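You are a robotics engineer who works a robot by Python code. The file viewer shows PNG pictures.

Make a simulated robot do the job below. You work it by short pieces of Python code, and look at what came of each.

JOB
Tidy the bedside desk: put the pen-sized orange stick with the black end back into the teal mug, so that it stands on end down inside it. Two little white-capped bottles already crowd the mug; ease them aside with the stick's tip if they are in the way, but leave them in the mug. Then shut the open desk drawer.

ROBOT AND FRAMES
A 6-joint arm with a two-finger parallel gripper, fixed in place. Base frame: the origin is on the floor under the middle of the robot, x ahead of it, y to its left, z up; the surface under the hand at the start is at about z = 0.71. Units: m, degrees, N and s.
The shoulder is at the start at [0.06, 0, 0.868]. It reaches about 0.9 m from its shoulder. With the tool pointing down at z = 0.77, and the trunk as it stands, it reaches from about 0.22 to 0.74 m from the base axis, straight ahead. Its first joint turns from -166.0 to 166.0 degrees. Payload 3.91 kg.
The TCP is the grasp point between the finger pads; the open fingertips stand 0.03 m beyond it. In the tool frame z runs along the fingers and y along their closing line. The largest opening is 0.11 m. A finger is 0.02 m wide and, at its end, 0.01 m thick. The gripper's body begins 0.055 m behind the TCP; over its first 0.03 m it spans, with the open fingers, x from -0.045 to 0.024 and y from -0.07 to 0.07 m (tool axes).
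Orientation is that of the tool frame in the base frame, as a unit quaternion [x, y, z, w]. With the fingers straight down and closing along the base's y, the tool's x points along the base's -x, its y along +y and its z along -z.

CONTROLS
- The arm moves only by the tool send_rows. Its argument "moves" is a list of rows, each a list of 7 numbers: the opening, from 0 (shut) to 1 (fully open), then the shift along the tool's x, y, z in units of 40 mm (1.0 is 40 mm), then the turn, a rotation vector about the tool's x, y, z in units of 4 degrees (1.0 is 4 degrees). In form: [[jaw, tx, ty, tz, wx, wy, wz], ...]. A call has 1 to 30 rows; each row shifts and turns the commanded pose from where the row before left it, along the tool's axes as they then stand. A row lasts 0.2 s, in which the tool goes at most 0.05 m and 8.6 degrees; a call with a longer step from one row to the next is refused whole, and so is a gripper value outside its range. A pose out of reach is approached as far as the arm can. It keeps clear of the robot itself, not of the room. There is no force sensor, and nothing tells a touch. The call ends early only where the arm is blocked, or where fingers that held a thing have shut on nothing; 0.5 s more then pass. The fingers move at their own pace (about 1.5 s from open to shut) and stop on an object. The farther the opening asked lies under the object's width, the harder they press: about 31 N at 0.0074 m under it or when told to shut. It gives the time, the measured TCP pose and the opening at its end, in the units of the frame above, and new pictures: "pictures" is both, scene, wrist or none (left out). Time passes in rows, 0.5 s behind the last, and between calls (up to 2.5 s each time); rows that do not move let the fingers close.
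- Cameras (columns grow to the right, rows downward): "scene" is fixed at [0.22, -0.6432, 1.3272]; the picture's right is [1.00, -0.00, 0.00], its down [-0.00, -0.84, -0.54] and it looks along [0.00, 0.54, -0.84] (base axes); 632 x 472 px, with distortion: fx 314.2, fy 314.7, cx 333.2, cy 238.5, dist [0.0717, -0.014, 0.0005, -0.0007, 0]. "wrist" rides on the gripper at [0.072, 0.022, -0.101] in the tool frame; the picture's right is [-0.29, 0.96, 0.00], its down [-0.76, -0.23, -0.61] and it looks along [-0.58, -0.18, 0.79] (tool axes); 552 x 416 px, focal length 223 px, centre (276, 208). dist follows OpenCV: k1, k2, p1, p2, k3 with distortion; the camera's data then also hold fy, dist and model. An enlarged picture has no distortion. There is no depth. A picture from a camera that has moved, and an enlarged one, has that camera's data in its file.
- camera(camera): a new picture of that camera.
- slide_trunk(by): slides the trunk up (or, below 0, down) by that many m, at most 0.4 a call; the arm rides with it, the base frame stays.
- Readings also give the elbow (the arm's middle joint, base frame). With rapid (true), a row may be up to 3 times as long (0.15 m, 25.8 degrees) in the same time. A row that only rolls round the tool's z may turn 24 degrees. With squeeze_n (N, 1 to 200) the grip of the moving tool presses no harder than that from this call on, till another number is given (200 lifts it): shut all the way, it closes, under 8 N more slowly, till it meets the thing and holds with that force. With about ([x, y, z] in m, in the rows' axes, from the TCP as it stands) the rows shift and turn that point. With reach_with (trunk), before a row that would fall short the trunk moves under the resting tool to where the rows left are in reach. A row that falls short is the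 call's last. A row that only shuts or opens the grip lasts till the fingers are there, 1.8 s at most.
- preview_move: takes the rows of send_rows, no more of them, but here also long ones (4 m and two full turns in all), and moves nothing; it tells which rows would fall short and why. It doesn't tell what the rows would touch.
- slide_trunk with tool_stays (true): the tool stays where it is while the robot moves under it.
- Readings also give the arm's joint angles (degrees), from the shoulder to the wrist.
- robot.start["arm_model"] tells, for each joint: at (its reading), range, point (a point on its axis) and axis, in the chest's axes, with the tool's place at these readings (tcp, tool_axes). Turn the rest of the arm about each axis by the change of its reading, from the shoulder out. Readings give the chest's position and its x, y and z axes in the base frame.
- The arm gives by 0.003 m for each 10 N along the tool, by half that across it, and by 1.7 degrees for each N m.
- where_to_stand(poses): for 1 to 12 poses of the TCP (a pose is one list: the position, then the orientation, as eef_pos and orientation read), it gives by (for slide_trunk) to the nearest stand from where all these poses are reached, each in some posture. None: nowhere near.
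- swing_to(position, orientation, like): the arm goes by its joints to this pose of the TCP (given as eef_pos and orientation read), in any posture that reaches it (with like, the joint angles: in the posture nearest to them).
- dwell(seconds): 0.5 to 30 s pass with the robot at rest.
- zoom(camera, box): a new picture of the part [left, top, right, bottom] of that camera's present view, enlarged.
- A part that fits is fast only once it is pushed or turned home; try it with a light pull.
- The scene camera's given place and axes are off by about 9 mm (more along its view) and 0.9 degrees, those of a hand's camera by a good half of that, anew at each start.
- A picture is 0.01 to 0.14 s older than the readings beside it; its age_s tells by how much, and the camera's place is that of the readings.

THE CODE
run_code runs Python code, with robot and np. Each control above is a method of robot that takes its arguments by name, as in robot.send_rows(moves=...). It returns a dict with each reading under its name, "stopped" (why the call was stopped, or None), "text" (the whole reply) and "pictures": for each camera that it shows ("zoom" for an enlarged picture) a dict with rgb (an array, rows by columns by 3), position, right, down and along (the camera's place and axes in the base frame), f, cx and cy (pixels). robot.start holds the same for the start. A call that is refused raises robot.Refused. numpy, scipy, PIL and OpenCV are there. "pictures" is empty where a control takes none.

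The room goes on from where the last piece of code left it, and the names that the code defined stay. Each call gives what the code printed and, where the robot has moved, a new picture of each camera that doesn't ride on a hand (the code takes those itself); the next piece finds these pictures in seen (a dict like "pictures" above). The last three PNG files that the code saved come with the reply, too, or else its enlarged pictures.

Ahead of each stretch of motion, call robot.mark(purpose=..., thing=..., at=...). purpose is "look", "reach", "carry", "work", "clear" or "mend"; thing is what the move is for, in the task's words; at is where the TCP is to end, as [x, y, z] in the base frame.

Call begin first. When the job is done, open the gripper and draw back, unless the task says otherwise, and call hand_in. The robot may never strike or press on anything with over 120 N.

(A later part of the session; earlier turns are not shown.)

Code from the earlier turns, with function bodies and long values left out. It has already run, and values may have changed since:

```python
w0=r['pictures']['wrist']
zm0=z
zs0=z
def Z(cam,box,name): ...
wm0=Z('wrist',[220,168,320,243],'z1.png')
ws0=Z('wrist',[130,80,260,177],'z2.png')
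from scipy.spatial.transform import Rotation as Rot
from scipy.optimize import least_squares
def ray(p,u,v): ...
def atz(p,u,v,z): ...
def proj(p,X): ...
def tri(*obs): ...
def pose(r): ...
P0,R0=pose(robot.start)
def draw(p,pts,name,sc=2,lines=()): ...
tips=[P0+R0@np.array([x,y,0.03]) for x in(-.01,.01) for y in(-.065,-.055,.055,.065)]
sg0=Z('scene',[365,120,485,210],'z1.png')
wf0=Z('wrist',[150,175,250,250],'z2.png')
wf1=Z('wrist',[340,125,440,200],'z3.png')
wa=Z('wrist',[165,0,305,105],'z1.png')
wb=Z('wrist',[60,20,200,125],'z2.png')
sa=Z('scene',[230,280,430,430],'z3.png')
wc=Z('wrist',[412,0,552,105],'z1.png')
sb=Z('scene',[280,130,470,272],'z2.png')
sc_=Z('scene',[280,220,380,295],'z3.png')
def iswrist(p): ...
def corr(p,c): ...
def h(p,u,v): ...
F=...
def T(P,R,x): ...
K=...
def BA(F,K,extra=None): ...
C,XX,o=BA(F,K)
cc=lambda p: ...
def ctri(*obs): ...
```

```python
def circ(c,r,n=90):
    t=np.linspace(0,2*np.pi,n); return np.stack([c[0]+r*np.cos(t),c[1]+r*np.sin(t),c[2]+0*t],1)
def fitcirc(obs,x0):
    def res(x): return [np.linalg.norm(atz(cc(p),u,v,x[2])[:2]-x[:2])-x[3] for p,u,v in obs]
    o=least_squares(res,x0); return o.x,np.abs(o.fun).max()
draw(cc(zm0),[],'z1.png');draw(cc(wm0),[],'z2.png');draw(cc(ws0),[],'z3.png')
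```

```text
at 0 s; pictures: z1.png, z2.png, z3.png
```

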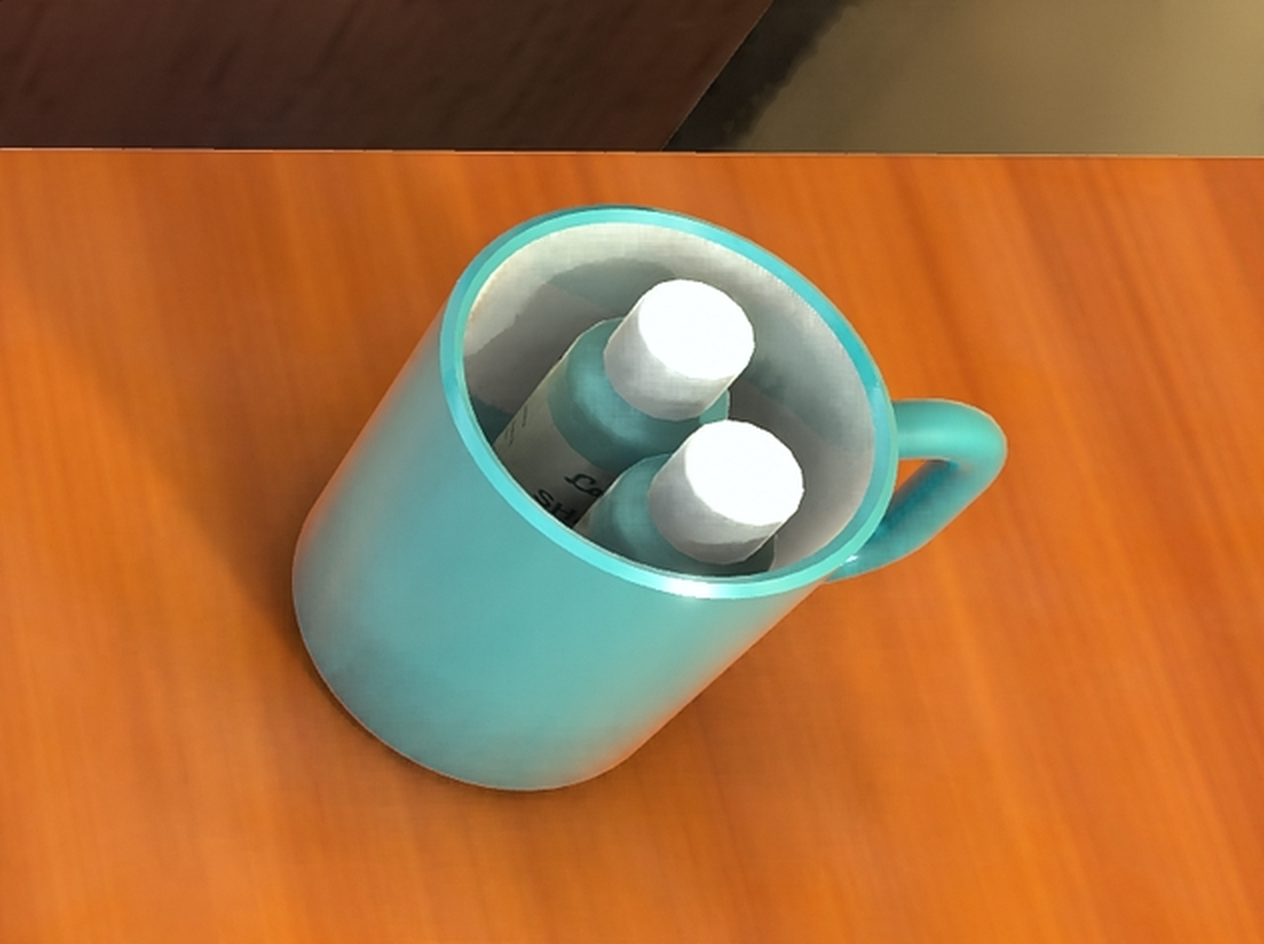

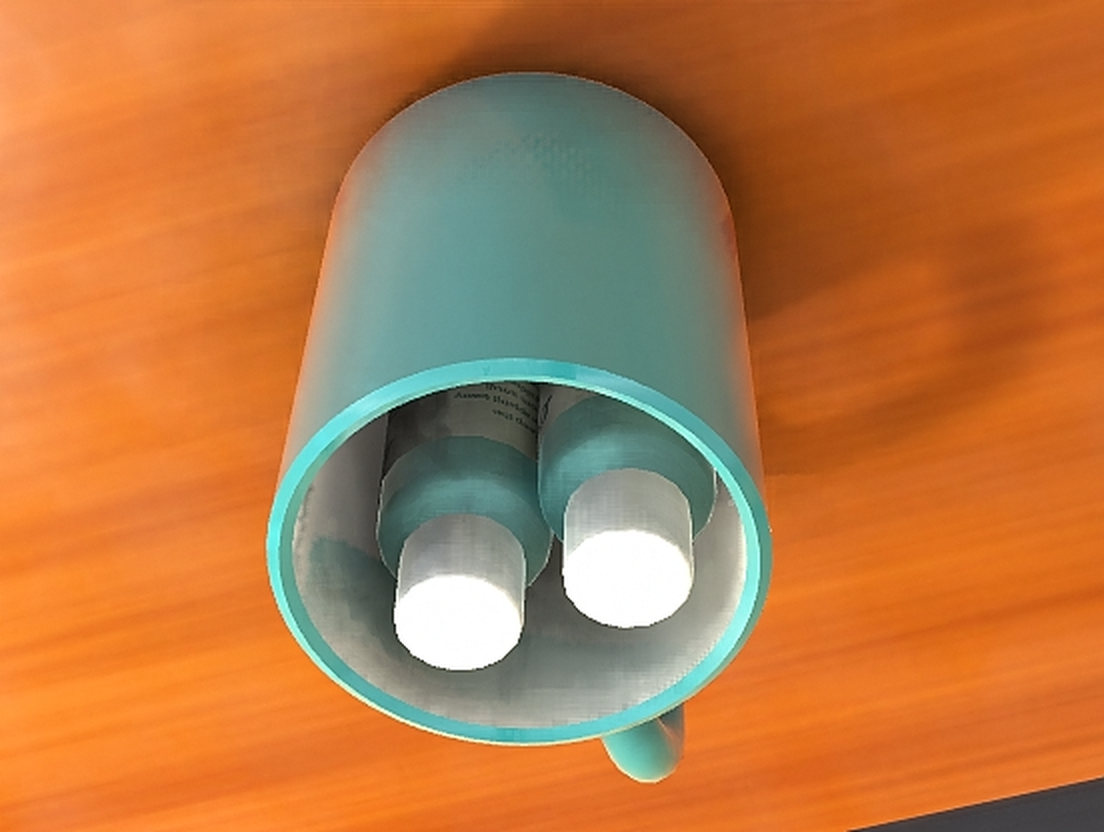

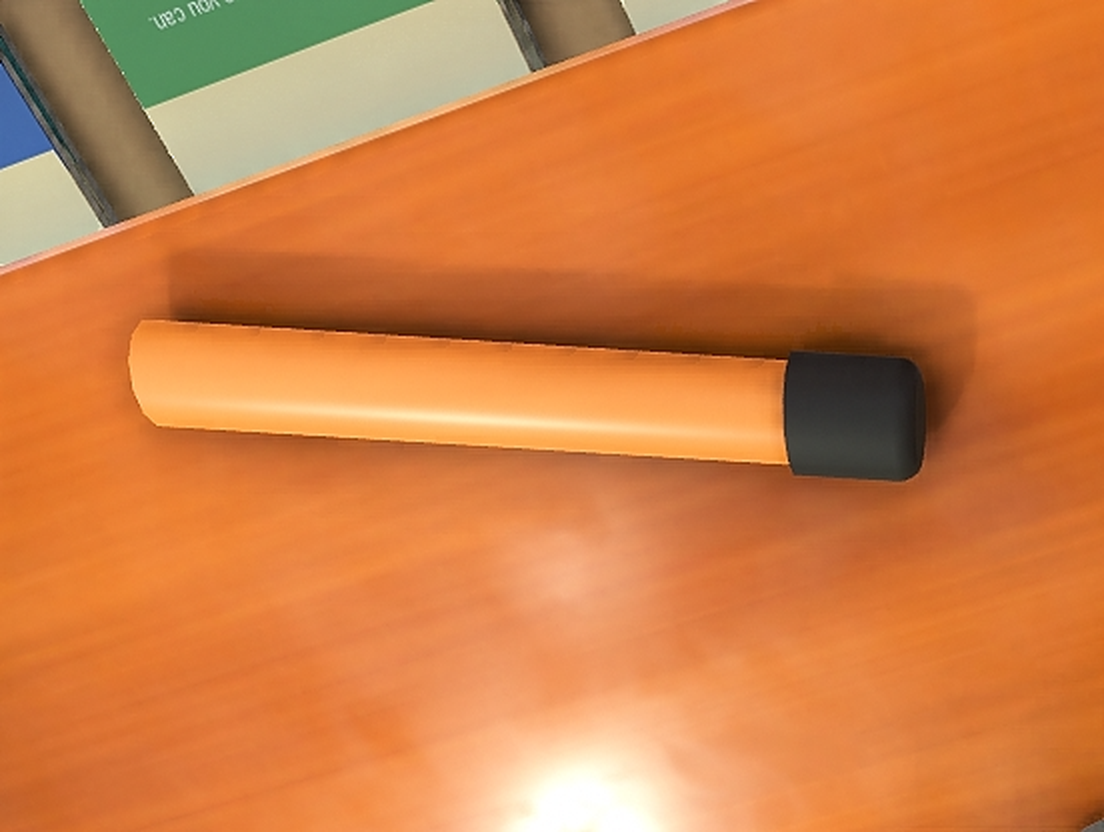

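```python
rim_in=[h(zm0,*a) for a in[(464,350),(500,268),(610,222),(750,261),(850,359),(876,450),(830,545),(725,575),(600,547),(500,461)]]+[h(wm0,*a) for a in[(292,545),(340,446),(420,394),(520,380),(650,410),(747,545),(690,665),(520,729),(400,704),(320,628)]]
rim_out=[h(zm0,*a) for a in[(440,350),(610,205),(898,450),(720,598),(480,255)]]+[h(wm0,*a) for a in[(266,545),(520,358),(772,548),(520,746)]]
print('rim in',fitcirc(rim_in,[.51,-.35,.8,.035]));print('rim out',fitcirc(rim_out,[.51,-.35,.8,.035]))
base=[h(zm0,*a) for a in[(293,590),(330,690),(420,762),(525,790),(600,773)]]+[h(wm0,*a) for a in[(370,140),(440,90),(530,72),(630,91),(700,152)]]
print('base',fitcirc(base,[.51,-.35,.71,.035]))
capA=[h(zm0,*a) for a in[(686,279),(754,342),(706,383),(638,320)]]+[h(wm0,*a) for a in[(562,578),(628,530),(694,578),(628,628)]]
capB=[h(zm0,*a) for a in[(732,421),(803,487),(755,526),(685,462)]]+[h(wm0,*a) for a in[(394,622),(458,575),(523,622),(458,670)]]
print('capA',fitcirc(capA,[.51,-.33,.8,.01]));print('capB',fitcirc(capB,[.51,-.36,.8,.01]))
shA=[h(zm0,*a) for a in[(549,400),(570,447),(612,473),(563,355)]]+[h(wm0,*a) for a in[(545,430),(595,397),(715,480)]]
print('label top A',fitcirc(shA,[.51,-.33,.77,.014]))
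shB=[h(wm0,*a) for a in[(383,480),(420,446),(470,436),(510,447),(535,462)]]+[h(zm0,*a) for a in[(590,515),(590,538)]]
print('label top B',fitcirc(shB,[.51,-.36,.77,.014]))
for n,a,b,z in[('Bbody',(377,520),(551,520),.772),('Abody',(538,478),(717,478),.772),]:
    A=atz(cc(wm0),*h(wm0,*a)[1:],z);B=atz(cc(wm0),*h(wm0,*b)[1:],z);print(n,(A+B)/2,np.linalg.norm(A-B))
for n,a,b in[('tip',(143,320),(160,427)),('neck',(787,359),(789,464)),('cap0',(791,351),(793,473)),('cap1',(905,358),(905,481)),('top',(922,380),(922,460))]:
    A=atz(cc(ws0),*h(ws0,*a)[1:],.7215);B=atz(cc(ws0),*h(ws0,*b)[1:],.7215);print(n,(A+B)/2,np.linalg.norm(A-B))
```

```text
rim in (array([ 0.5065, -0.3508,  0.8053,  0.0356]), np.float64(0.0013691817871463244))
rim out (array([ 0.5064, -0.3508,  0.8053,  0.0395]), np.float64(0.0002758969386876045))
base (array([ 0.5059, -0.3508,  0.7155,  0.0374]), np.float64(0.0006141939973823909))
capA (array([ 0.5165, -0.3362,  0.8027,  0.0104]), np.float64(0.0004514363078309599))
capB (array([ 0.5175, -0.3649,  0.8027,  0.0103]), np.float64(0.0003601989827781895))
label top A (array([ 0.516 , -0.3365,  0.774 ,  0.0153]), np.float64(0.00037682983833667826))
label top B (array([ 0.5178, -0.3652,  0.7725,  0.0155]), np.float64(0.00028318455135253016))
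Bbody [ 0.5203 -0.3667  0.772 ] 0.029914147966418586
Abody [ 0.5197 -0.3372  0.772 ] 0.030369913033642608
tip [ 0.3186 -0.5003  0.7215] 0.020756799167496207
neck [ 0.3615 -0.3843  0.7215] 0.02067007902600662
cap0 [ 0.3619 -0.3836  0.7215] 0.024030696670848572
cap1 [ 0.3697 -0.3628  0.7215] 0.02428760607623428
top [ 0.3707 -0.3595  0.7215] 0.015789489858920452
at 0 s; pictures: none, as the robot has not moved
```

```python
def toolhit(p,u,v,P,R,ax,val):
    o,d=ray(cc(p),u,v); o=R.T@(o-P); d=R.T@d; return o+d*(val-o[ax])/d[ax]
for a in[(185,668),(250,550),(900,422),(1010,500),(995,555),(200,682),(970,552),(1100,650),(95,830)]:
    print(a,toolhit(*h(w0,*a),P0,R0,0,0.024))
print(toolhit(*h(w0,945,410),P0,R0,0,0.015),toolhit(*h(w0,1035,517),P0,R0,0,0.015))
g=Z('scene',[320,0,520,200],'z1.png')
box=[[T(P0,R0,[x,y,z]) for x,y in[(-.045,-.07),(.024,-.07),(.024,.07),(-.045,.07),(-.045,-.07)]] for z in(-.055,-.085)]
draw(cc(g),tips,'z1.png',lines=box)
AM=robot.start['arm_model']; idx=[0,1,3,4,5,6]
def FK(q,chest=np.array([-0.0003,-0.0005,0.8672]),full=False):
    R=np.eye(3);t=np.zeros(3);pts=[]
    for k,i in enumerate(idx):
        a=np.array(AM['axis'][i]);p=np.array(AM['point'][i]); pts.append(R@p+t+chest)
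        Ri=Rot.from_rotvec(a/np.linalg.norm(a)*np.radians(q[k]-AM['at'][i])).as_matrix()
        t=t+R@(p-Ri@p);R=R@Ri
    o=(R@np.array(AM['tcp'])+t+chest,R@np.array(AM['tool_axes']).T)
    return o+(pts,) if full else o
def IK(P,R,q0,chest=np.array([-0.0003,-0.0005,0.8672])):
    def f(q):
        p,r=FK(q,chest);return np.r_[(p-P)*5,Rot.from_matrix(r@R.T).as_rotvec()]
    o=least_squares(f,q0);return o.x,np.abs(o.fun).max()
q0=np.array(AM['at'])[idx]
Zv=np.array([0,0,1.])
def Rxz(x,z):
    z=z/np.linalg.norm(z);x=x-z*(x@z);x/=np.linalg.norm(x);return np.stack([x,np.cross(z,x),z],1)
tip0=np.array([0.3186,-0.5003,0.7215]);top0=np.array([0.3707,-0.3595,0.7215]);s=(tip0-top0)/np.linalg.norm(tip0-top0)
for al in(50,60):
    a=np.radians(al)
    Rg=Rxz(np.sin(a)*s+np.cos(a)*Zv,np.cos(a)*s-np.sin(a)*Zv); G=top0+0.043*s; Pg=G-0.025*Rg[:,2]
    qg,e=IK(Pg,Rg,q0);print(al,'grasp',Pg,qg,e)
    for psi in(20,0,-15,-30):
        hh=np.array([np.cos(np.radians(psi)),np.sin(np.radians(psi)),0])
        Ri=Rxz(-np.sin(a)*Zv-np.cos(a)*hh,np.sin(a)*hh-np.cos(a)*Zv)
        q=qg
        for zt in(0.82,0.72):
            q,e=IK(np.array([.4885,-.3515,zt+.107])-0.025*Ri[:,2],Ri,q);print('  ',psi,zt,q.round(0),round(e,4))
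```

```text
(185, 668) [ 0.024  -0.0501 -0.0746]
(250, 550) [ 0.024  -0.0522 -0.0542]
(900, 422) [ 0.024   0.0534 -0.0562]
(1010, 500) [ 0.024   0.056  -0.0708]
(995, 555) [ 0.024   0.0505 -0.0766]
(200, 682) [ 0.024  -0.0457 -0.0769]
(970, 552) [ 0.024   0.0488 -0.0759]
(1100, 650) [ 0.024   0.0516 -0.086 ]
(95, 830) [ 0.024  -0.0484 -0.0919]
[ 0.015   0.0665 -0.0469] [ 0.015   0.0633 -0.0676]
z1.png {'f': 770.1, 'cx': 108.1, 'cy': 564.5} (472, 632, 3)
50 grasp [ 0.3614 -0.3848  0.7407] [ 36.8911  41.8724  93.675  -56.6327  47.5253 -65.525 ] 4.598502883006568e-11
   20 0.82 [ 57.  33.  72.  52.  71. -94.] 0.0
   20 0.72 [  57.   40.   80.   57.   62. -107.] 0.0
   0 0.82 [ 54.  25.  84.  53.  51. -82.] 0.0
   0 0.72 [  54.   33.   92.   66.   43. -100.] 0.0
   -15 0.82 [ 50.  20.  90.  49.  35. -67.] 0.0
   -15 0.72 [ 50.  29.  98.  73.  27. -95.] 0.0
   -30 0.82 [ 44.  17.  94.  28.  22. -36.] 0.0
   -30 0.72 [ 44.  27. 102.  76.  11. -85.] 0.0
60 grasp [ 0.3601 -0.3881  0.7432] [ 40.9468  40.2256  91.0236 -41.1685  45.2964 -81.9078] 2.429723089392155e-12
   20 0.82 [  60.   34.   76.   64.   72. -103.] 0.0
   20 0.72 [  60.   42.   82.   69.   66. -117.] 0.0
   0 0.82 [ 57.  25.  90.  71.  50. -99.] 0.0
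   0 0.72 [  57.   35.   96.   84.   47. -119.] 0.0
   -15 0.82 [ 52.  20.  97.  76.  32. -93.] 0.0
   -15 0.72 [  52.   31.  103.  103.   32. -126.] 0.0
   -30 0.82 [ 44.  17. 101.  76.  13. -83.] 0.0
   -30 0.72 [  44.   28.  107.  139.   19. -148.] 0.0
at 0 s; pictures: z1.png
```

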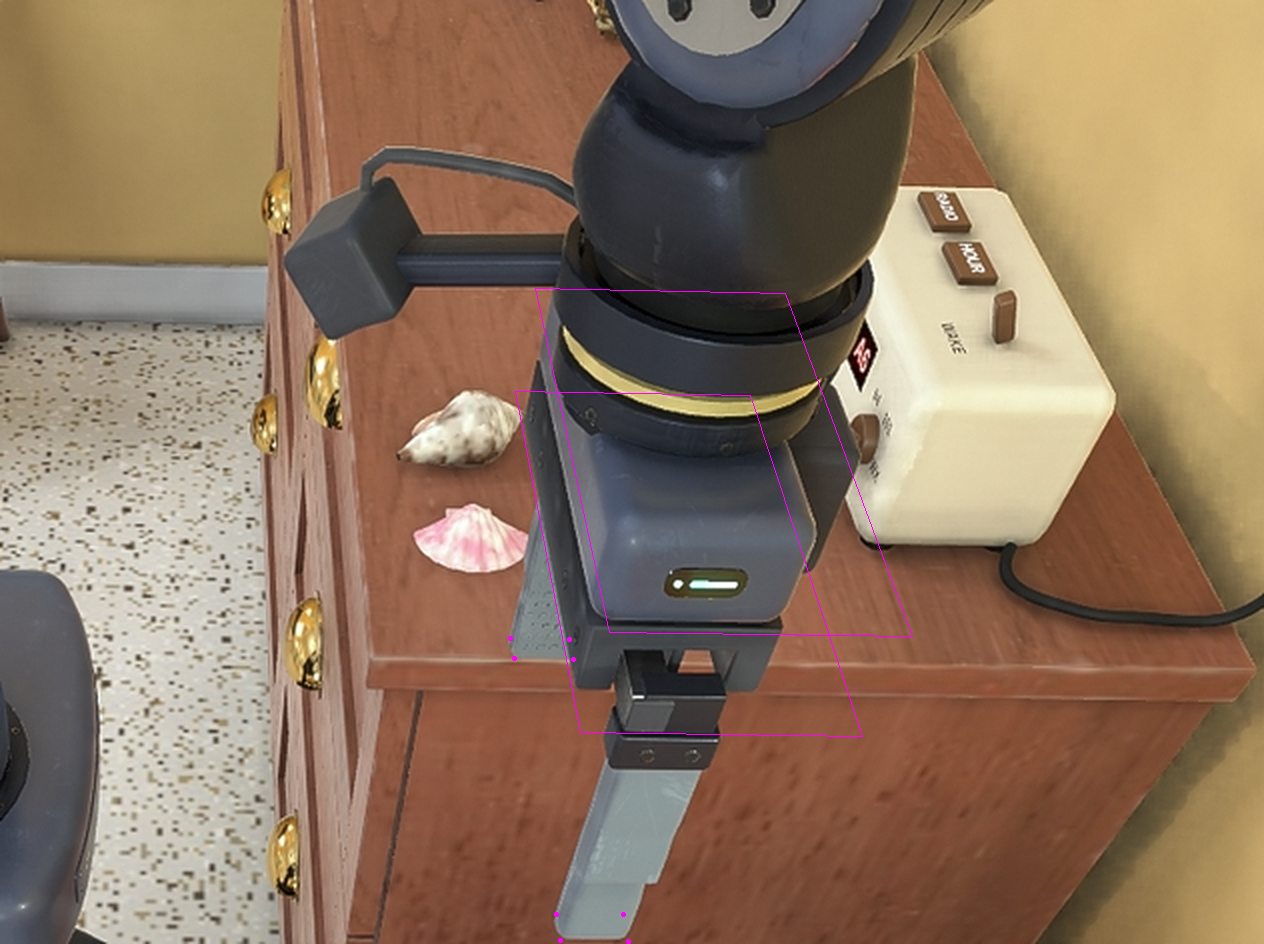

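```python
from scipy.spatial.transform import Slerp
cmd={'P':P0.copy(),'R':R0.copy(),'j':1.0}
def ease(t): return t*t*(3-2*t)
def to_rows(traj,P,R):
    rows=[]
    for p,r,j in traj:
        rows.append([float(j)]+list(map(float,R.T@(p-P)/0.04))+list(map(float,np.degrees(Rot.from_matrix(R.T@r).as_rotvec())/4)))
        P,R=p,r
    return rows
def line(P1,R1,j1,n,e=ease,frm=None):
    f=frm or cmd
    rv=Rot.from_matrix(f['R'].T@R1).as_rotvec()
    return [(f['P']+(P1-f['P'])*e(k/n),f['R']@Rot.from_rotvec(rv*e(k/n)).as_matrix(),f['j']+(j1-f['j'])*k/n) for k in range(1,n+1)]
def check(traj):
    rows=np.array(to_rows(traj,cmd['P'],cmd['R']))
    print('max step',np.linalg.norm(rows[:,1:4],axis=1).max()*.04,np.linalg.norm(rows[:,4:],axis=1).max()*4)
    print(robot.preview_move(moves=rows.tolist())['text'])
def go(traj,**kw):
    global last
    r=robot.send_rows(moves=to_rows(traj,cmd['P'],cmd['R']),**kw); last=r
    cmd['P'],cmd['R'],cmd['j']=traj[-1]
    P,R=pose(r)
    print(r['text']);print('stopped',r['stopped'],'err',P-cmd['P'],np.degrees(Rot.from_matrix(R@cmd['R'].T).as_rotvec()))
    return r
a=np.radians(50)
Rg=Rxz(np.sin(a)*s+np.cos(a)*Zv,np.cos(a)*s-np.sin(a)*Zv); G=top0+0.044*s; Pg=G-0.026*Rg[:,2]
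Ppre=Pg-0.06*Rg[:,2]
tr=line(Ppre,Rg,0.45,16); check(tr)
robot.mark(purpose='reach',thing='orange stick with the black end',at=Pg.tolist())
r1=go(tr,pictures='wrist'); w1=r1['pictures']['wrist']; P1,R1=pose(r1)
draw(cc(w1),[tip0,top0,G]+list(XX.values()),'z1.png')
```

```text
max step 0.020788468700480338 7.375020969982503
every row is in reach
clock: 3.8
eef_pos: [0.3763, -0.3473, 0.7871]
orientation: [-0.536, 0.773, -0.194, -0.279]
opening: 0.0495
joint angles: [31.9, 35.2, 0.0, 94.3, -50.8, 54.0, -69.0]
elbow: [0.2163, -0.0976, 1.181]
joints allow a turn about the tool's z of: [240.0, -100.0]
trunk travel left (down, up): [-0.308, 0.282]
chest position: [0.0, -0.0005, 0.8672]
chest axes: [[1.0, 0.0, -0.0006], [0.0, 1.0, 0.0002], [0.0006, -0.0002, 1.0]]
stopped None err [ 0.0017  0.0016 -0.0003] [ 0.2406 -0.1406 -0.2016]
at 4 s; pictures: scene, z1.png
```

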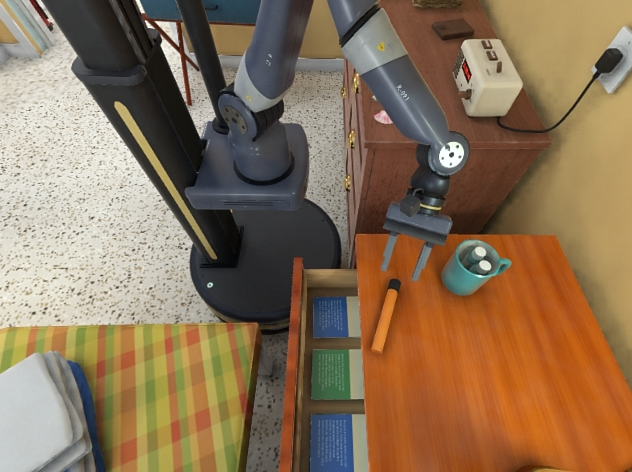

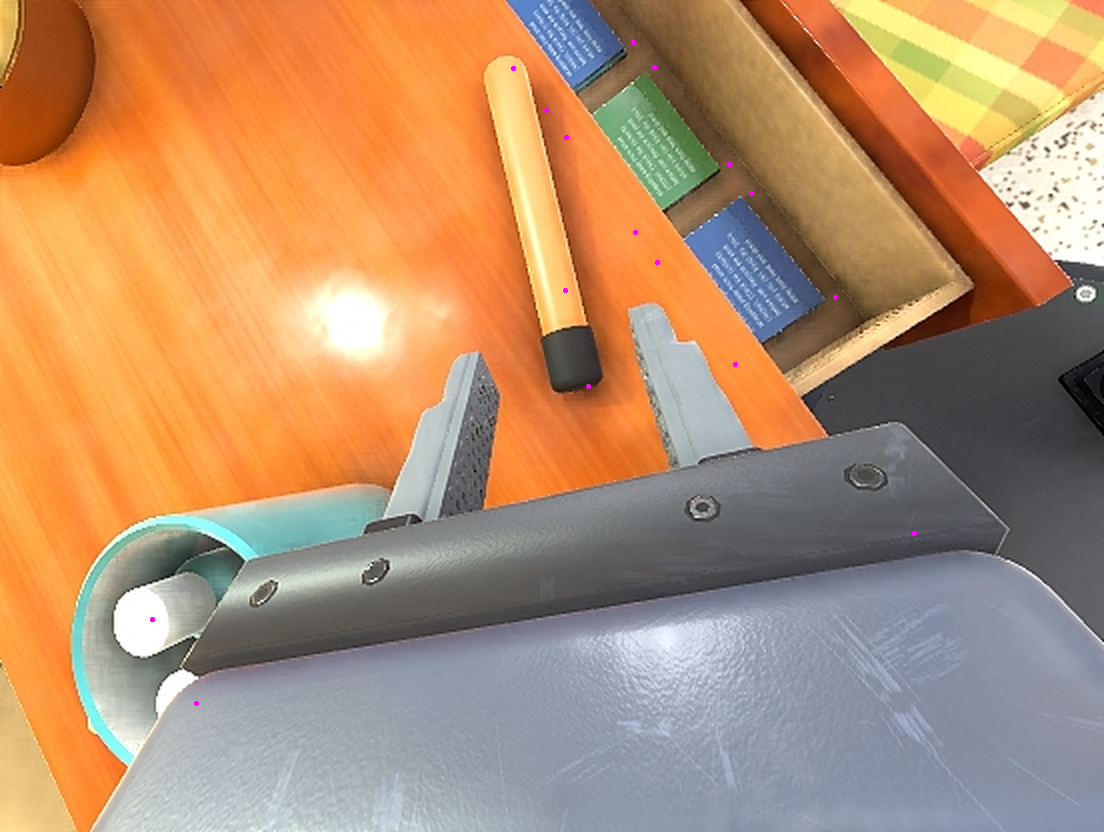

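```python
print({k:v for k,v in w1.items() if k!='rgb'}); print(R1.T@(w1['position']-P1), R1.T@w1['right'],R1.T@w1['along'])
print(R0.T@(w0['position']-P0), R0.T@w0['right'],R0.T@w0['along'])
w1a=Z('wrist',[230,10,450,176],'z1.png');draw(w1a,[],'z1.png')
print(w1a['position'],w1a['along'])
w1b=Z('wrist',[215,135,355,240],'z2.png');draw(w1b,[],'z2.png')
s1=Z('scene',[345,225,455,307],'z3.png')
def ftips(P,R,o): return [P+R@np.array([x,y,0.03]) for x in(-.01,.01) for y in(-o/2,o/2)]
draw(cc(s1),ftips(P1,R1,.0495),'z3.png')
```

```text
{'position': array([ 0.3603, -0.3319,  0.9129]), 'right': array([-0.8184,  0.5432, -0.1873]), 'down': array([ 0.5558,  0.831 , -0.0185]), 'along': array([ 0.1457, -0.1193, -0.9821]), 'f': 223.4, 'cx': 276.0, 'cy': 208.0, 'age_s': 0.028}
[ 0.0736  0.0203 -0.1024] [-0.29    0.957   0.0015] [-0.5811 -0.1774  0.7943]
[ 0.071   0.0223 -0.1024] [-0.2908  0.9567 -0.0006] [-0.5808 -0.1761  0.7948]
z1.png {'f': 559.9, 'cx': 115.6, 'cy': 496.2} (416, 552, 3)
[ 0.3603 -0.3319  0.9129] [ 0.1457 -0.1193 -0.9821]
z2.png {'f': 880.9, 'cx': 240.5, 'cy': 288.8} (416, 552, 3)
z3.png {'f': 1817.6, 'cx': -67.1, 'cy': 78.0} (472, 632, 3)
at 4 s; pictures: z1.png, z2.png, z3.png
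```

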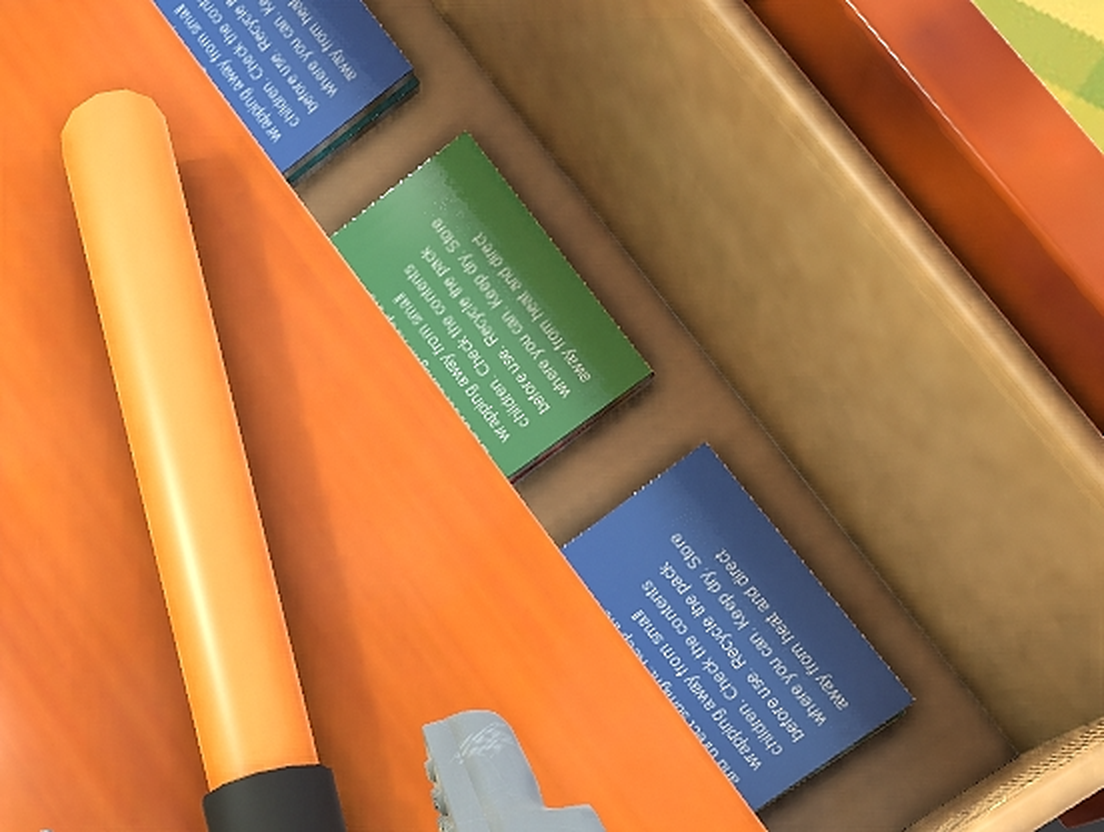

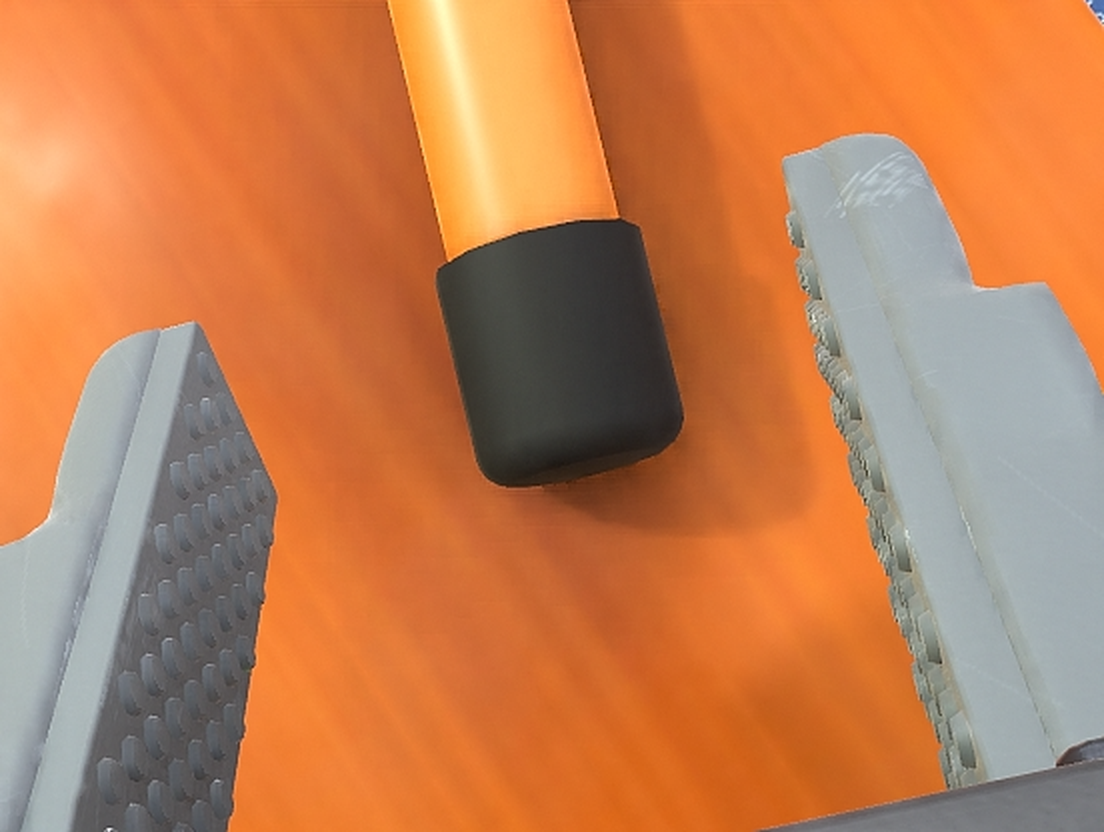

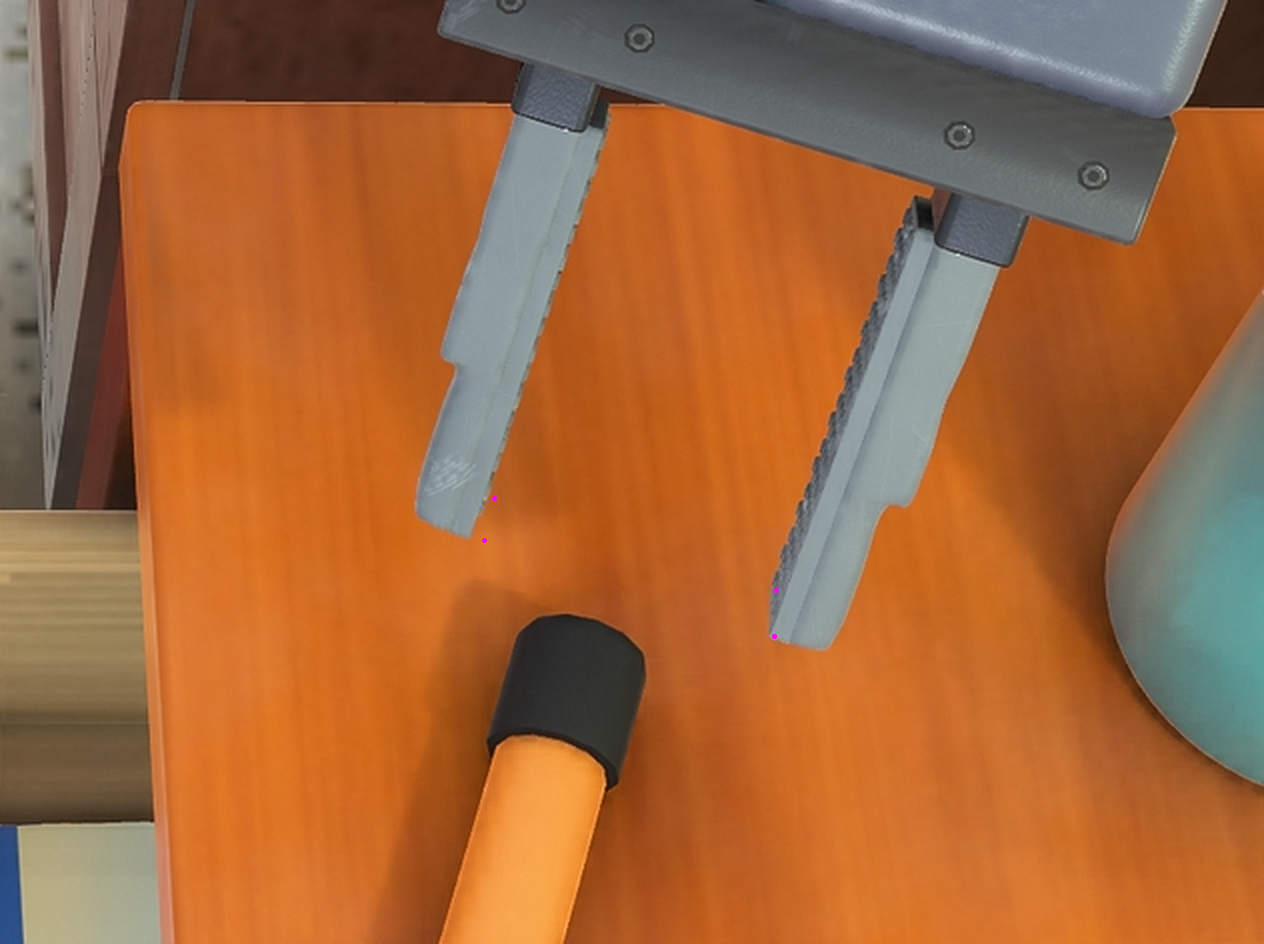

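```python
w1c=Z('wrist',[0,240,200,390],'z1.png');draw(w1c,[],'z1.png')
w1d=Z('wrist',[412,85,552,190],'z2.png');draw(w1d,[],'z2.png')
w1e=Z('wrist',[210,10,310,85],'z3.png');draw(w1e,[],'z3.png')
```

```text
z1.png {'f': 616.6, 'cx': 761.8, 'cy': -87.3} (416, 552, 3)
z2.png {'f': 880.9, 'cx': -536.2, 'cy': 486.0} (416, 552, 3)
z3.png {'f': 1233.2, 'cx': 364.3, 'cy': 1094.0} (416, 552, 3)
at 4 s; pictures: z1.png, z2.png, z3.png
```

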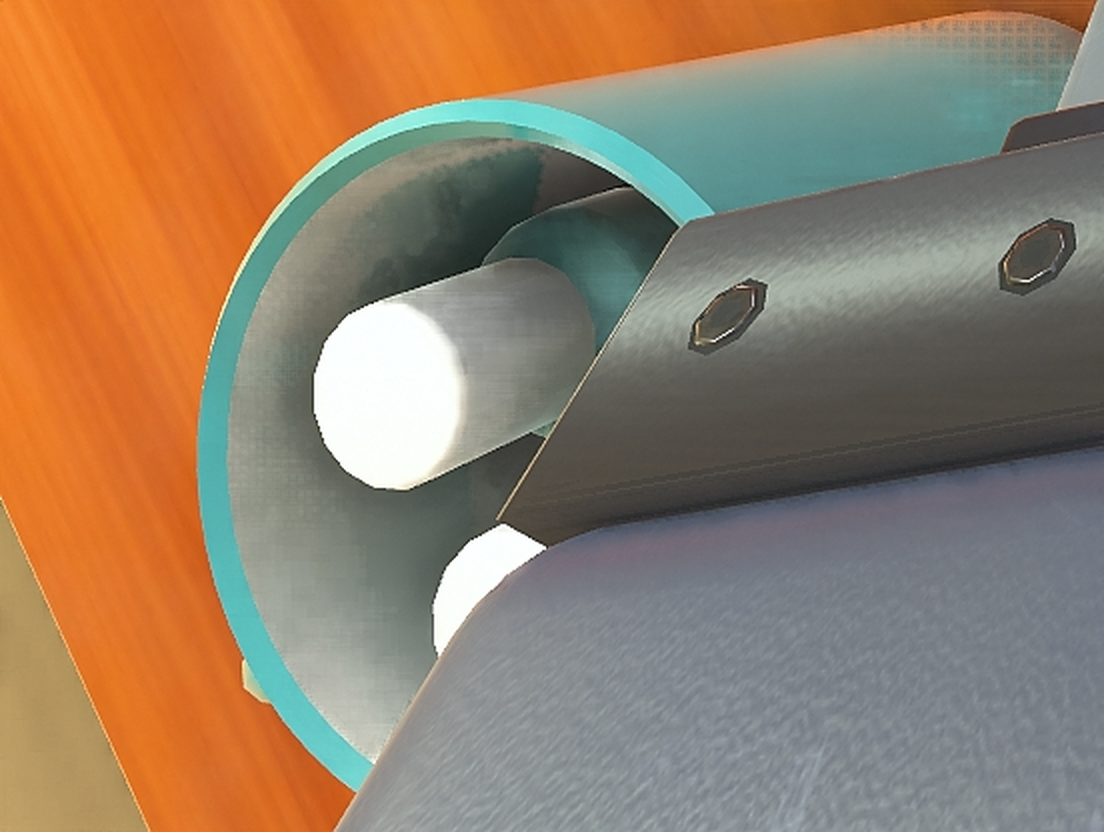

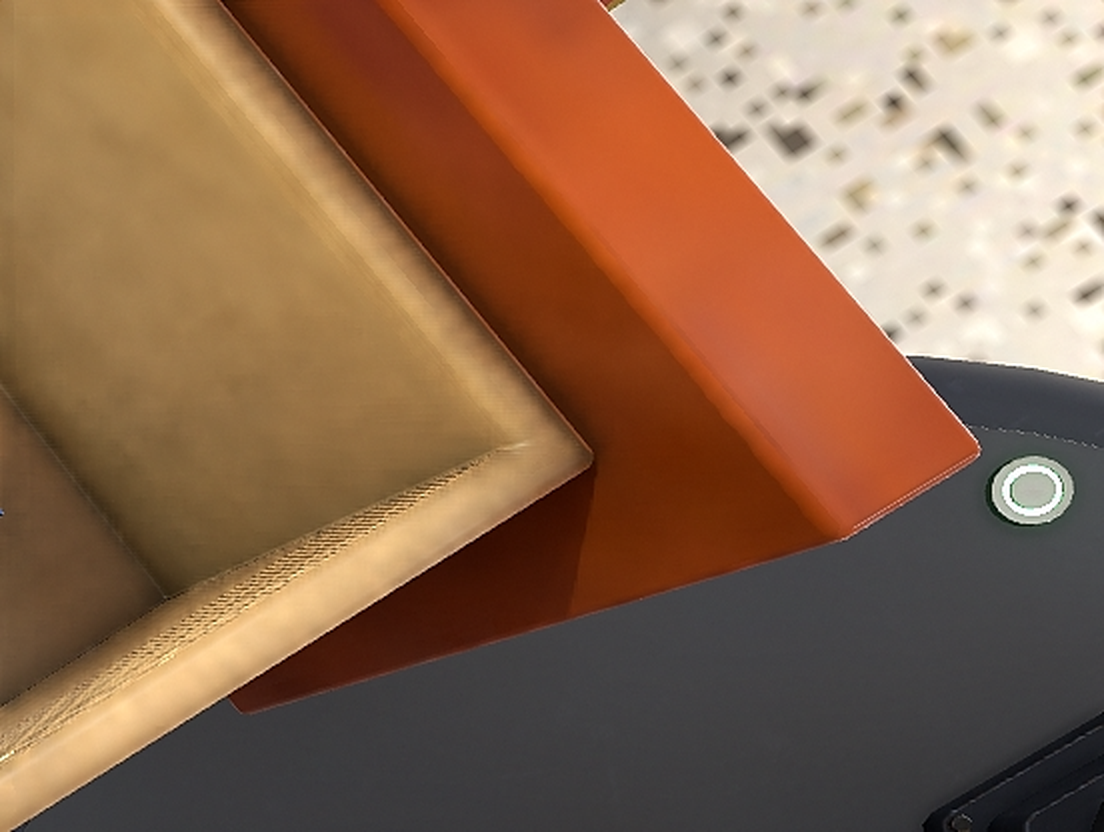

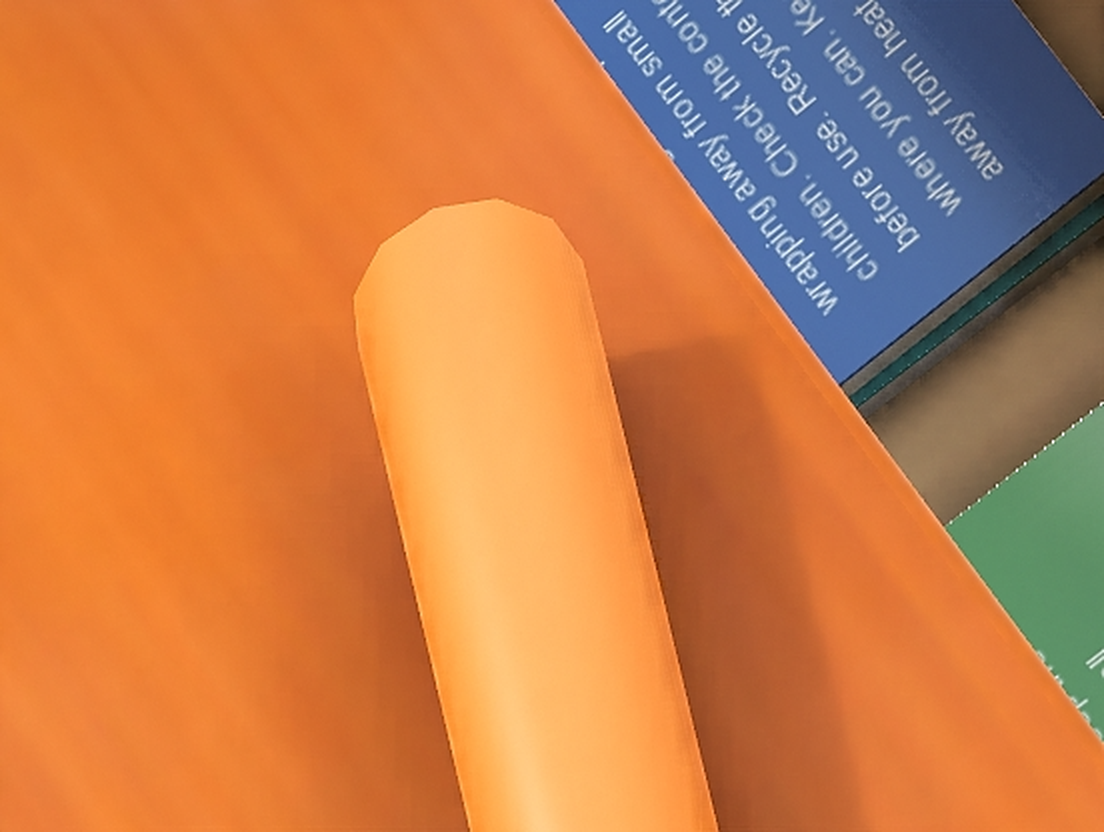

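```python
Mn=Rot.from_matrix(np.stack([[-0.2905,0.9569,0],[-0.7603,-0.2308,-0.6072],[-0.581,-0.1764,0.7945]],1)).as_matrix(); pn=np.array([0.072,0.022,-0.1013])
ST={}
def addstop(k,r,w):
    P,R=pose(r); M=np.stack([w['right'],w['down'],w['along']],1); Rw=Rot.from_matrix(M@Mn.T)
    Rm=Rot.concatenate([Rw,Rot.from_matrix(R)]).mean().as_matrix()
    ST[k]=dict(P=(P+w['position']-Rm@pn)/2,R=Rm,cam=np.array(w['position']))
addstop(0,robot.start,w0);addstop(1,r1,w1)
def stopof(p): return min(ST,key=lambda k:np.linalg.norm(ST[k]['cam']-p['position']))
def spose(k,D): 
    d=D.get(k,np.zeros(6)); return ST[k]['P']+d[:3],Rot.from_rotvec(d[3:]).as_matrix()@ST[k]['R']
def corr2(p,c,D):
    if not iswrist(p): return corr(p,c)
    P,R=spose(stopof(p),D); q=dict(p); q['position']=P+R@pn; q['right'],q['down'],q['along']=(R@Mn).T
    return corr(q,c)
F['b1a'].append(h(w1a,914,699));F['b1b'].append(h(w1a,705,442));F['b2a'].append(h(w1a,652,371));F['b2b'].append(h(w1a,466,130));F['b3a'].append(h(w1a,413,68))
F['capB']=[h(zm0,744,473.5),h(wm0,458.5,622.5),h(w1c,390,395)]
F['capA']=[h(zm0,696,331),h(wm0,628,579)]
F['tip']=[h(sa,925,457),h(ws0,151.5,373.5),h(w1e,471,297)]
F['neck']=[h(s1,553,766),h(ws0,792,412),h(w1b,539,250)]
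F['dfo']=[h(sc_,178,472),h(w1d,982,451)];F['dfi']=[h(sc_,278,472),h(w1d,843,540)];F['dbox']=[h(sc_,287,619),h(w1d,594,462)]
# tool-fixed features: name -> (prior, sigma, [(stop,opening*sign/2,obs)])
TF={'tipF':([.01,0,.03],[.0007,.0003,.0007],[(0,-.055,h(wf0,555,127)),(0,.055,h(wf1,242,185)),(0,.055,h(sg0,316,223)),(1,-.02475,h(w1b,195,321)),(1,.02475,h(w1b,782,157)),(1,.02475,h(s1,471,539)),(1,-.02475,h(s1,771,640))]),
'tipB':([-.01,0,.03],[.0007,.0003,.0007],[(0,-.055,h(wf0,695,358)),(0,.055,h(wf1,263,482)),(1,-.02475,h(w1b,278,497))]),
'tipO':([0,-.008,.03],[.0003,.002,.001],[(0,-.055,h(sg0,487,831))]),
'sc1':([.024,-.045,-.063],[.002,.01,.01],[(1,0,h(s1,1093,175)),(1,0,h(w1c,727,316))]),
'sc2':([.024,-.025,-.063],[.002,.01,.01],[(1,0,h(s1,959,135)),(1,0,h(w1c,1037,257))]),
'sc3':([.024,.025,-.063],[.002,.01,.01],[(1,0,h(s1,639,38)),(1,0,h(w1,702.5,507.5))]),
'sc4':([.024,.045,-.063],[.002,.01,.01],[(1,0,h(s1,510,-1)),(1,0,h(w1,866,476))])}
def BA2(verbose=True):
    global C,D,XX,TX
    names=list(F);tn=list(TF);ks=list(ST)
    x0=np.r_[C,np.zeros(6*len(ks)),0.001,np.concatenate([tri(*F[n])[0] for n in names]),np.concatenate([TF[n][0] for n in tn])]
    sig=np.array([.007,.007,.012]+[np.radians(.8)]*3+[.004,.004,.006]+[np.radians(.5)]*3)
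    sd_=np.array([.0008]*3+[np.radians(.12)]*3)
    def un(x):
        i=12+6*len(ks); Y=x[i+1:].reshape(-1,3)
        return x[:12],dict(zip(ks,x[12:i].reshape(-1,6))),x[i],dict(zip(names,Y)),dict(zip(tn,Y[len(names):]))
    def res(x):
        c,D,e,X,Tx=un(x); r=[c/sig]+[D[k]/sd_ for k in ks]+[[e/.001]]; cache={}
        def cp(p):
            if id(p) not in cache: cache[id(p)]=corr2(p,c,D)
            return cache[id(p)]
        for n in names:
            for p,u,v in F[n]:
                r.append((proj(cp(p),X[n])-[u,v])/p['f']/(0.0012*(2.5 if n in('dress','corner','neck','dfo','dfi','dbox') else 1)))
        sp={k:spose(k,D) for k in ks}
        for n in tn:
            r.append((Tx[n]-TF[n][0])/TF[n][1])
            for k,oy,(p,u,v) in TF[n][2]:
                P,R=sp[k]; Xk=P+R@(Tx[n]+[0,oy+np.sign(oy)*e,0]); d=np.linalg.norm(Xk-p['position'])
                r.append((proj(cp(p),Xk)-[u,v])/p['f']*d/0.0004)
        r.append([(Tx['tipF'][0]+Tx['tipB'][0])/.0003,(Tx['tipF'][2]-Tx['tipB'][2])/.0002])
        r.append((Tx['sc1']-Tx['sc4']*[1,-1,1])/.0002);r.append((Tx['sc2']-Tx['sc3']*[1,-1,1])/.0002)
        zz=np.array([X[b+k][2] for b in('b1','b2') for k in 'abcd']); r.append((zz-zz.mean())/0.0007)
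        r.append([(X['corner'][2]-.71)/.005])
        return np.concatenate(r)
    o=least_squares(res,x0,loss='soft_l1',f_scale=2,x_scale=0.001)
    sd=np.sqrt(np.diag(np.linalg.inv(o.jac.T@o.jac)))
    C,D,e,XX,TX=un(o.x); S=un(sd)
    print('cost',o.cost,'n',len(o.fun)-len(o.x),'max',np.abs(o.fun).max(),'scene',C[:3],np.degrees(C[3:6]),'wrist',C[6:9],np.degrees(C[9:]),'e',e)
    for k in ks: print(k,spose(k,D)[0],D[k][:3],np.degrees(D[k][3:]))
    if verbose:
        for n in names: print(n,XX[n],S[3][n])
        for n in tn: print(n,TX[n],S[4][n])
BA2()
cc=lambda p:corr2(p,C,D)
for n,p,a_,b_ in[('tip',w1e,(356,322),(586,270)),('neck',w1b,(449,262),(618,219)),('cap',w1b,(436,272),(640,228)),('top',w1b,(520,484),(660,453))]:
    z=XX['neck'][2];A=atz(cc(p),*h(p,*a_)[1:],z);B=atz(cc(p),*h(p,*b_)[1:],z);print(n,(A+B)/2,np.linalg.norm(A-B))
rim_out+=[h(w1c,*a_) for a_ in[(198,450),(250,242),(470,98),(650,160),(300,738)]]
print(fitcirc(rim_out,[.51,-.35,.8,.035]),fitcirc(rim_in,[.51,-.35,.8,.035]))
```

```text
cost 10.367169913397454 n 90 max 1.9827453228449594 scene [ 0.0043 -0.0015  0.0126] [-0.1997  1.5862 -0.4582] wrist [-0.0038  0.0009 -0.0042] [-0.0422  0.3019  0.1445] e 0.0009725217014988809
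0 [ 0.347  -0.2828  0.9991] [0.0006 0.0001 0.0002] [ 0.0131  0.0048 -0.0151]
1 [ 0.3763 -0.348   0.7879] [-0.0007 -0.0002 -0.0001] [-0.0065 -0.0343  0.0335]
b1a [ 0.1975 -0.3324  0.5604] [0.0014 0.0011 0.0023]
b1b [ 0.1998 -0.4314  0.5605] [0.0014 0.0013 0.0023]
b1c [ 0.2812 -0.3309  0.5605] [0.0012 0.0011 0.0024]
b1d [ 0.2832 -0.4299  0.5604] [0.0012 0.0013 0.0023]
b2a [ 0.1993 -0.4593  0.5602] [0.0014 0.0014 0.0023]
b2b [ 0.1996 -0.5588  0.5604] [0.0014 0.0018 0.0023]
b2c [ 0.2832 -0.4598  0.5606] [0.0012 0.0013 0.0023]
b2d [ 0.2833 -0.5585  0.5603] [0.0012 0.0017 0.0023]
b3a [ 0.2008 -0.5866  0.5604] [0.0014 0.0019 0.0024]
b3c [ 0.2843 -0.5872  0.561 ] [0.0012 0.0018 0.0026]
corner [ 0.2975 -0.2355  0.7087] [0.0013 0.0013 0.0036]
dress [ 0.3216 -0.0284  0.7974] [0.0021 0.0078 0.0098]
capA [ 0.5203 -0.3356  0.8024] [0.0014 0.0009 0.0015]
capB [ 0.521  -0.3648  0.8028] [0.0013 0.0008 0.0012]
tip [ 0.3205 -0.4996  0.7203] [0.0009 0.0012 0.0013]
neck [ 0.3641 -0.3829  0.7196] [0.0009 0.0011 0.0029]
dfo [ 0.153  -0.2735  0.662 ] [0.0028 0.0014 0.0035]
dfi [ 0.1715 -0.2733  0.6632] [0.0027 0.0015 0.0036]
dbox [ 0.1731 -0.2942  0.6428] [0.0026 0.0013 0.0038]
tipF [ 0.0098 -0.0002  0.0301] [0.0002 0.0002 0.0005]
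tipB [-0.0098 -0.      0.0301] [0.0002 0.0002 0.0005]
tipO [-0.     -0.0087  0.0301] [0.0003 0.0011 0.0009]
sc1 [ 0.0237 -0.0459 -0.0643] [0.0006 0.0004 0.0007]
sc2 [ 0.0236 -0.0252 -0.0643] [0.0006 0.0003 0.0007]
sc3 [ 0.0236  0.0252 -0.0643] [0.0007 0.0003 0.0007]
sc4 [ 0.0237  0.0459 -0.0643] [0.0006 0.0003 0.0007]
tip [ 0.3203 -0.5001  0.7196] 0.020099620410881928
neck [ 0.364  -0.3841  0.7196] 0.01984999451081654
cap [ 0.3643 -0.3829  0.7196] 0.02376890219949197
top [ 0.3731 -0.3589  0.7196] 0.016188792858034023
(array([ 0.5099, -0.3505,  0.8056,  0.0399]), np.float64(0.0004656815053817043)) (array([ 0.5101, -0.3504,  0.8051,  0.036 ]), np.float64(0.0009631711345528329))
at 4 s; pictures: none, as the robot has not moved
```

```python
cmd['P'],cmd['R']=spose(1,D)
tip0=np.array([0.3204,-0.4998,0.721]);top0=np.array([0.3731,-0.3589,0.721]);s=(tip0-top0)/np.linalg.norm(tip0-top0)
Rg=Rxz(np.sin(a)*s+np.cos(a)*Zv,np.cos(a)*s-np.sin(a)*Zv); G=top0+0.046*s; Pg=G-0.027*Rg[:,2]
print(Pg,'lowest corner',T(Pg,Rg,[-.01,0,.03]))
tr=line(Pg,Rg,0.36,7)+[(Pg,Rg,0.0)]
robot.mark(purpose='reach',thing='orange stick with the black end',at=Pg.tolist())
r2=go(tr,pictures='wrist'); w2=r2['pictures']['wrist']; addstop(2,r2,w2)
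draw(cc(w2),[tip0,top0,G],'z1.png')
s2=Z('scene',[335,270,455,360],'z2.png');draw(cc(s2),[tip0,top0]+ftips(*spose(2,D),.02),'z2.png')
w2a=Z('wrist',[150,10,430,221],'z3.png');draw(cc(w2a),[tip0,top0],'z3.png')
```

```text
[ 0.3631 -0.3857  0.7417] lowest corner [ 0.359  -0.3966  0.7123]
clock: 5.9
eef_pos: [0.3619, -0.3865, 0.7423]
orientation: [-0.534, 0.772, -0.195, -0.283]
opening: 0.0215
joint angles: [37.0, 41.8, 0.0, 93.4, -56.6, 47.9, -65.6]
elbow: [0.2367, -0.1327, 1.1595]
joints allow a turn about the tool's z of: [230.0, -100.0]
trunk travel left (down, up): [-0.308, 0.282]
chest position: [0.0, -0.0007, 0.8672]
chest axes: [[1.0, 0.0, -0.0006], [0.0, 1.0, 0.0003], [0.0006, -0.0003, 1.0]]
stopped None err [-0.0012 -0.0008  0.0006] [-0.1803  0.1391 -0.1733]
z2.png {'f': 1669.0, 'cx': -9.2, 'cy': -165.2} (472, 632, 3)
z3.png {'f': 440.4, 'cx': 248.4, 'cy': 390.4} (416, 552, 3)
at 6 s; pictures: scene, z1.png, z2.png, z3.png
```

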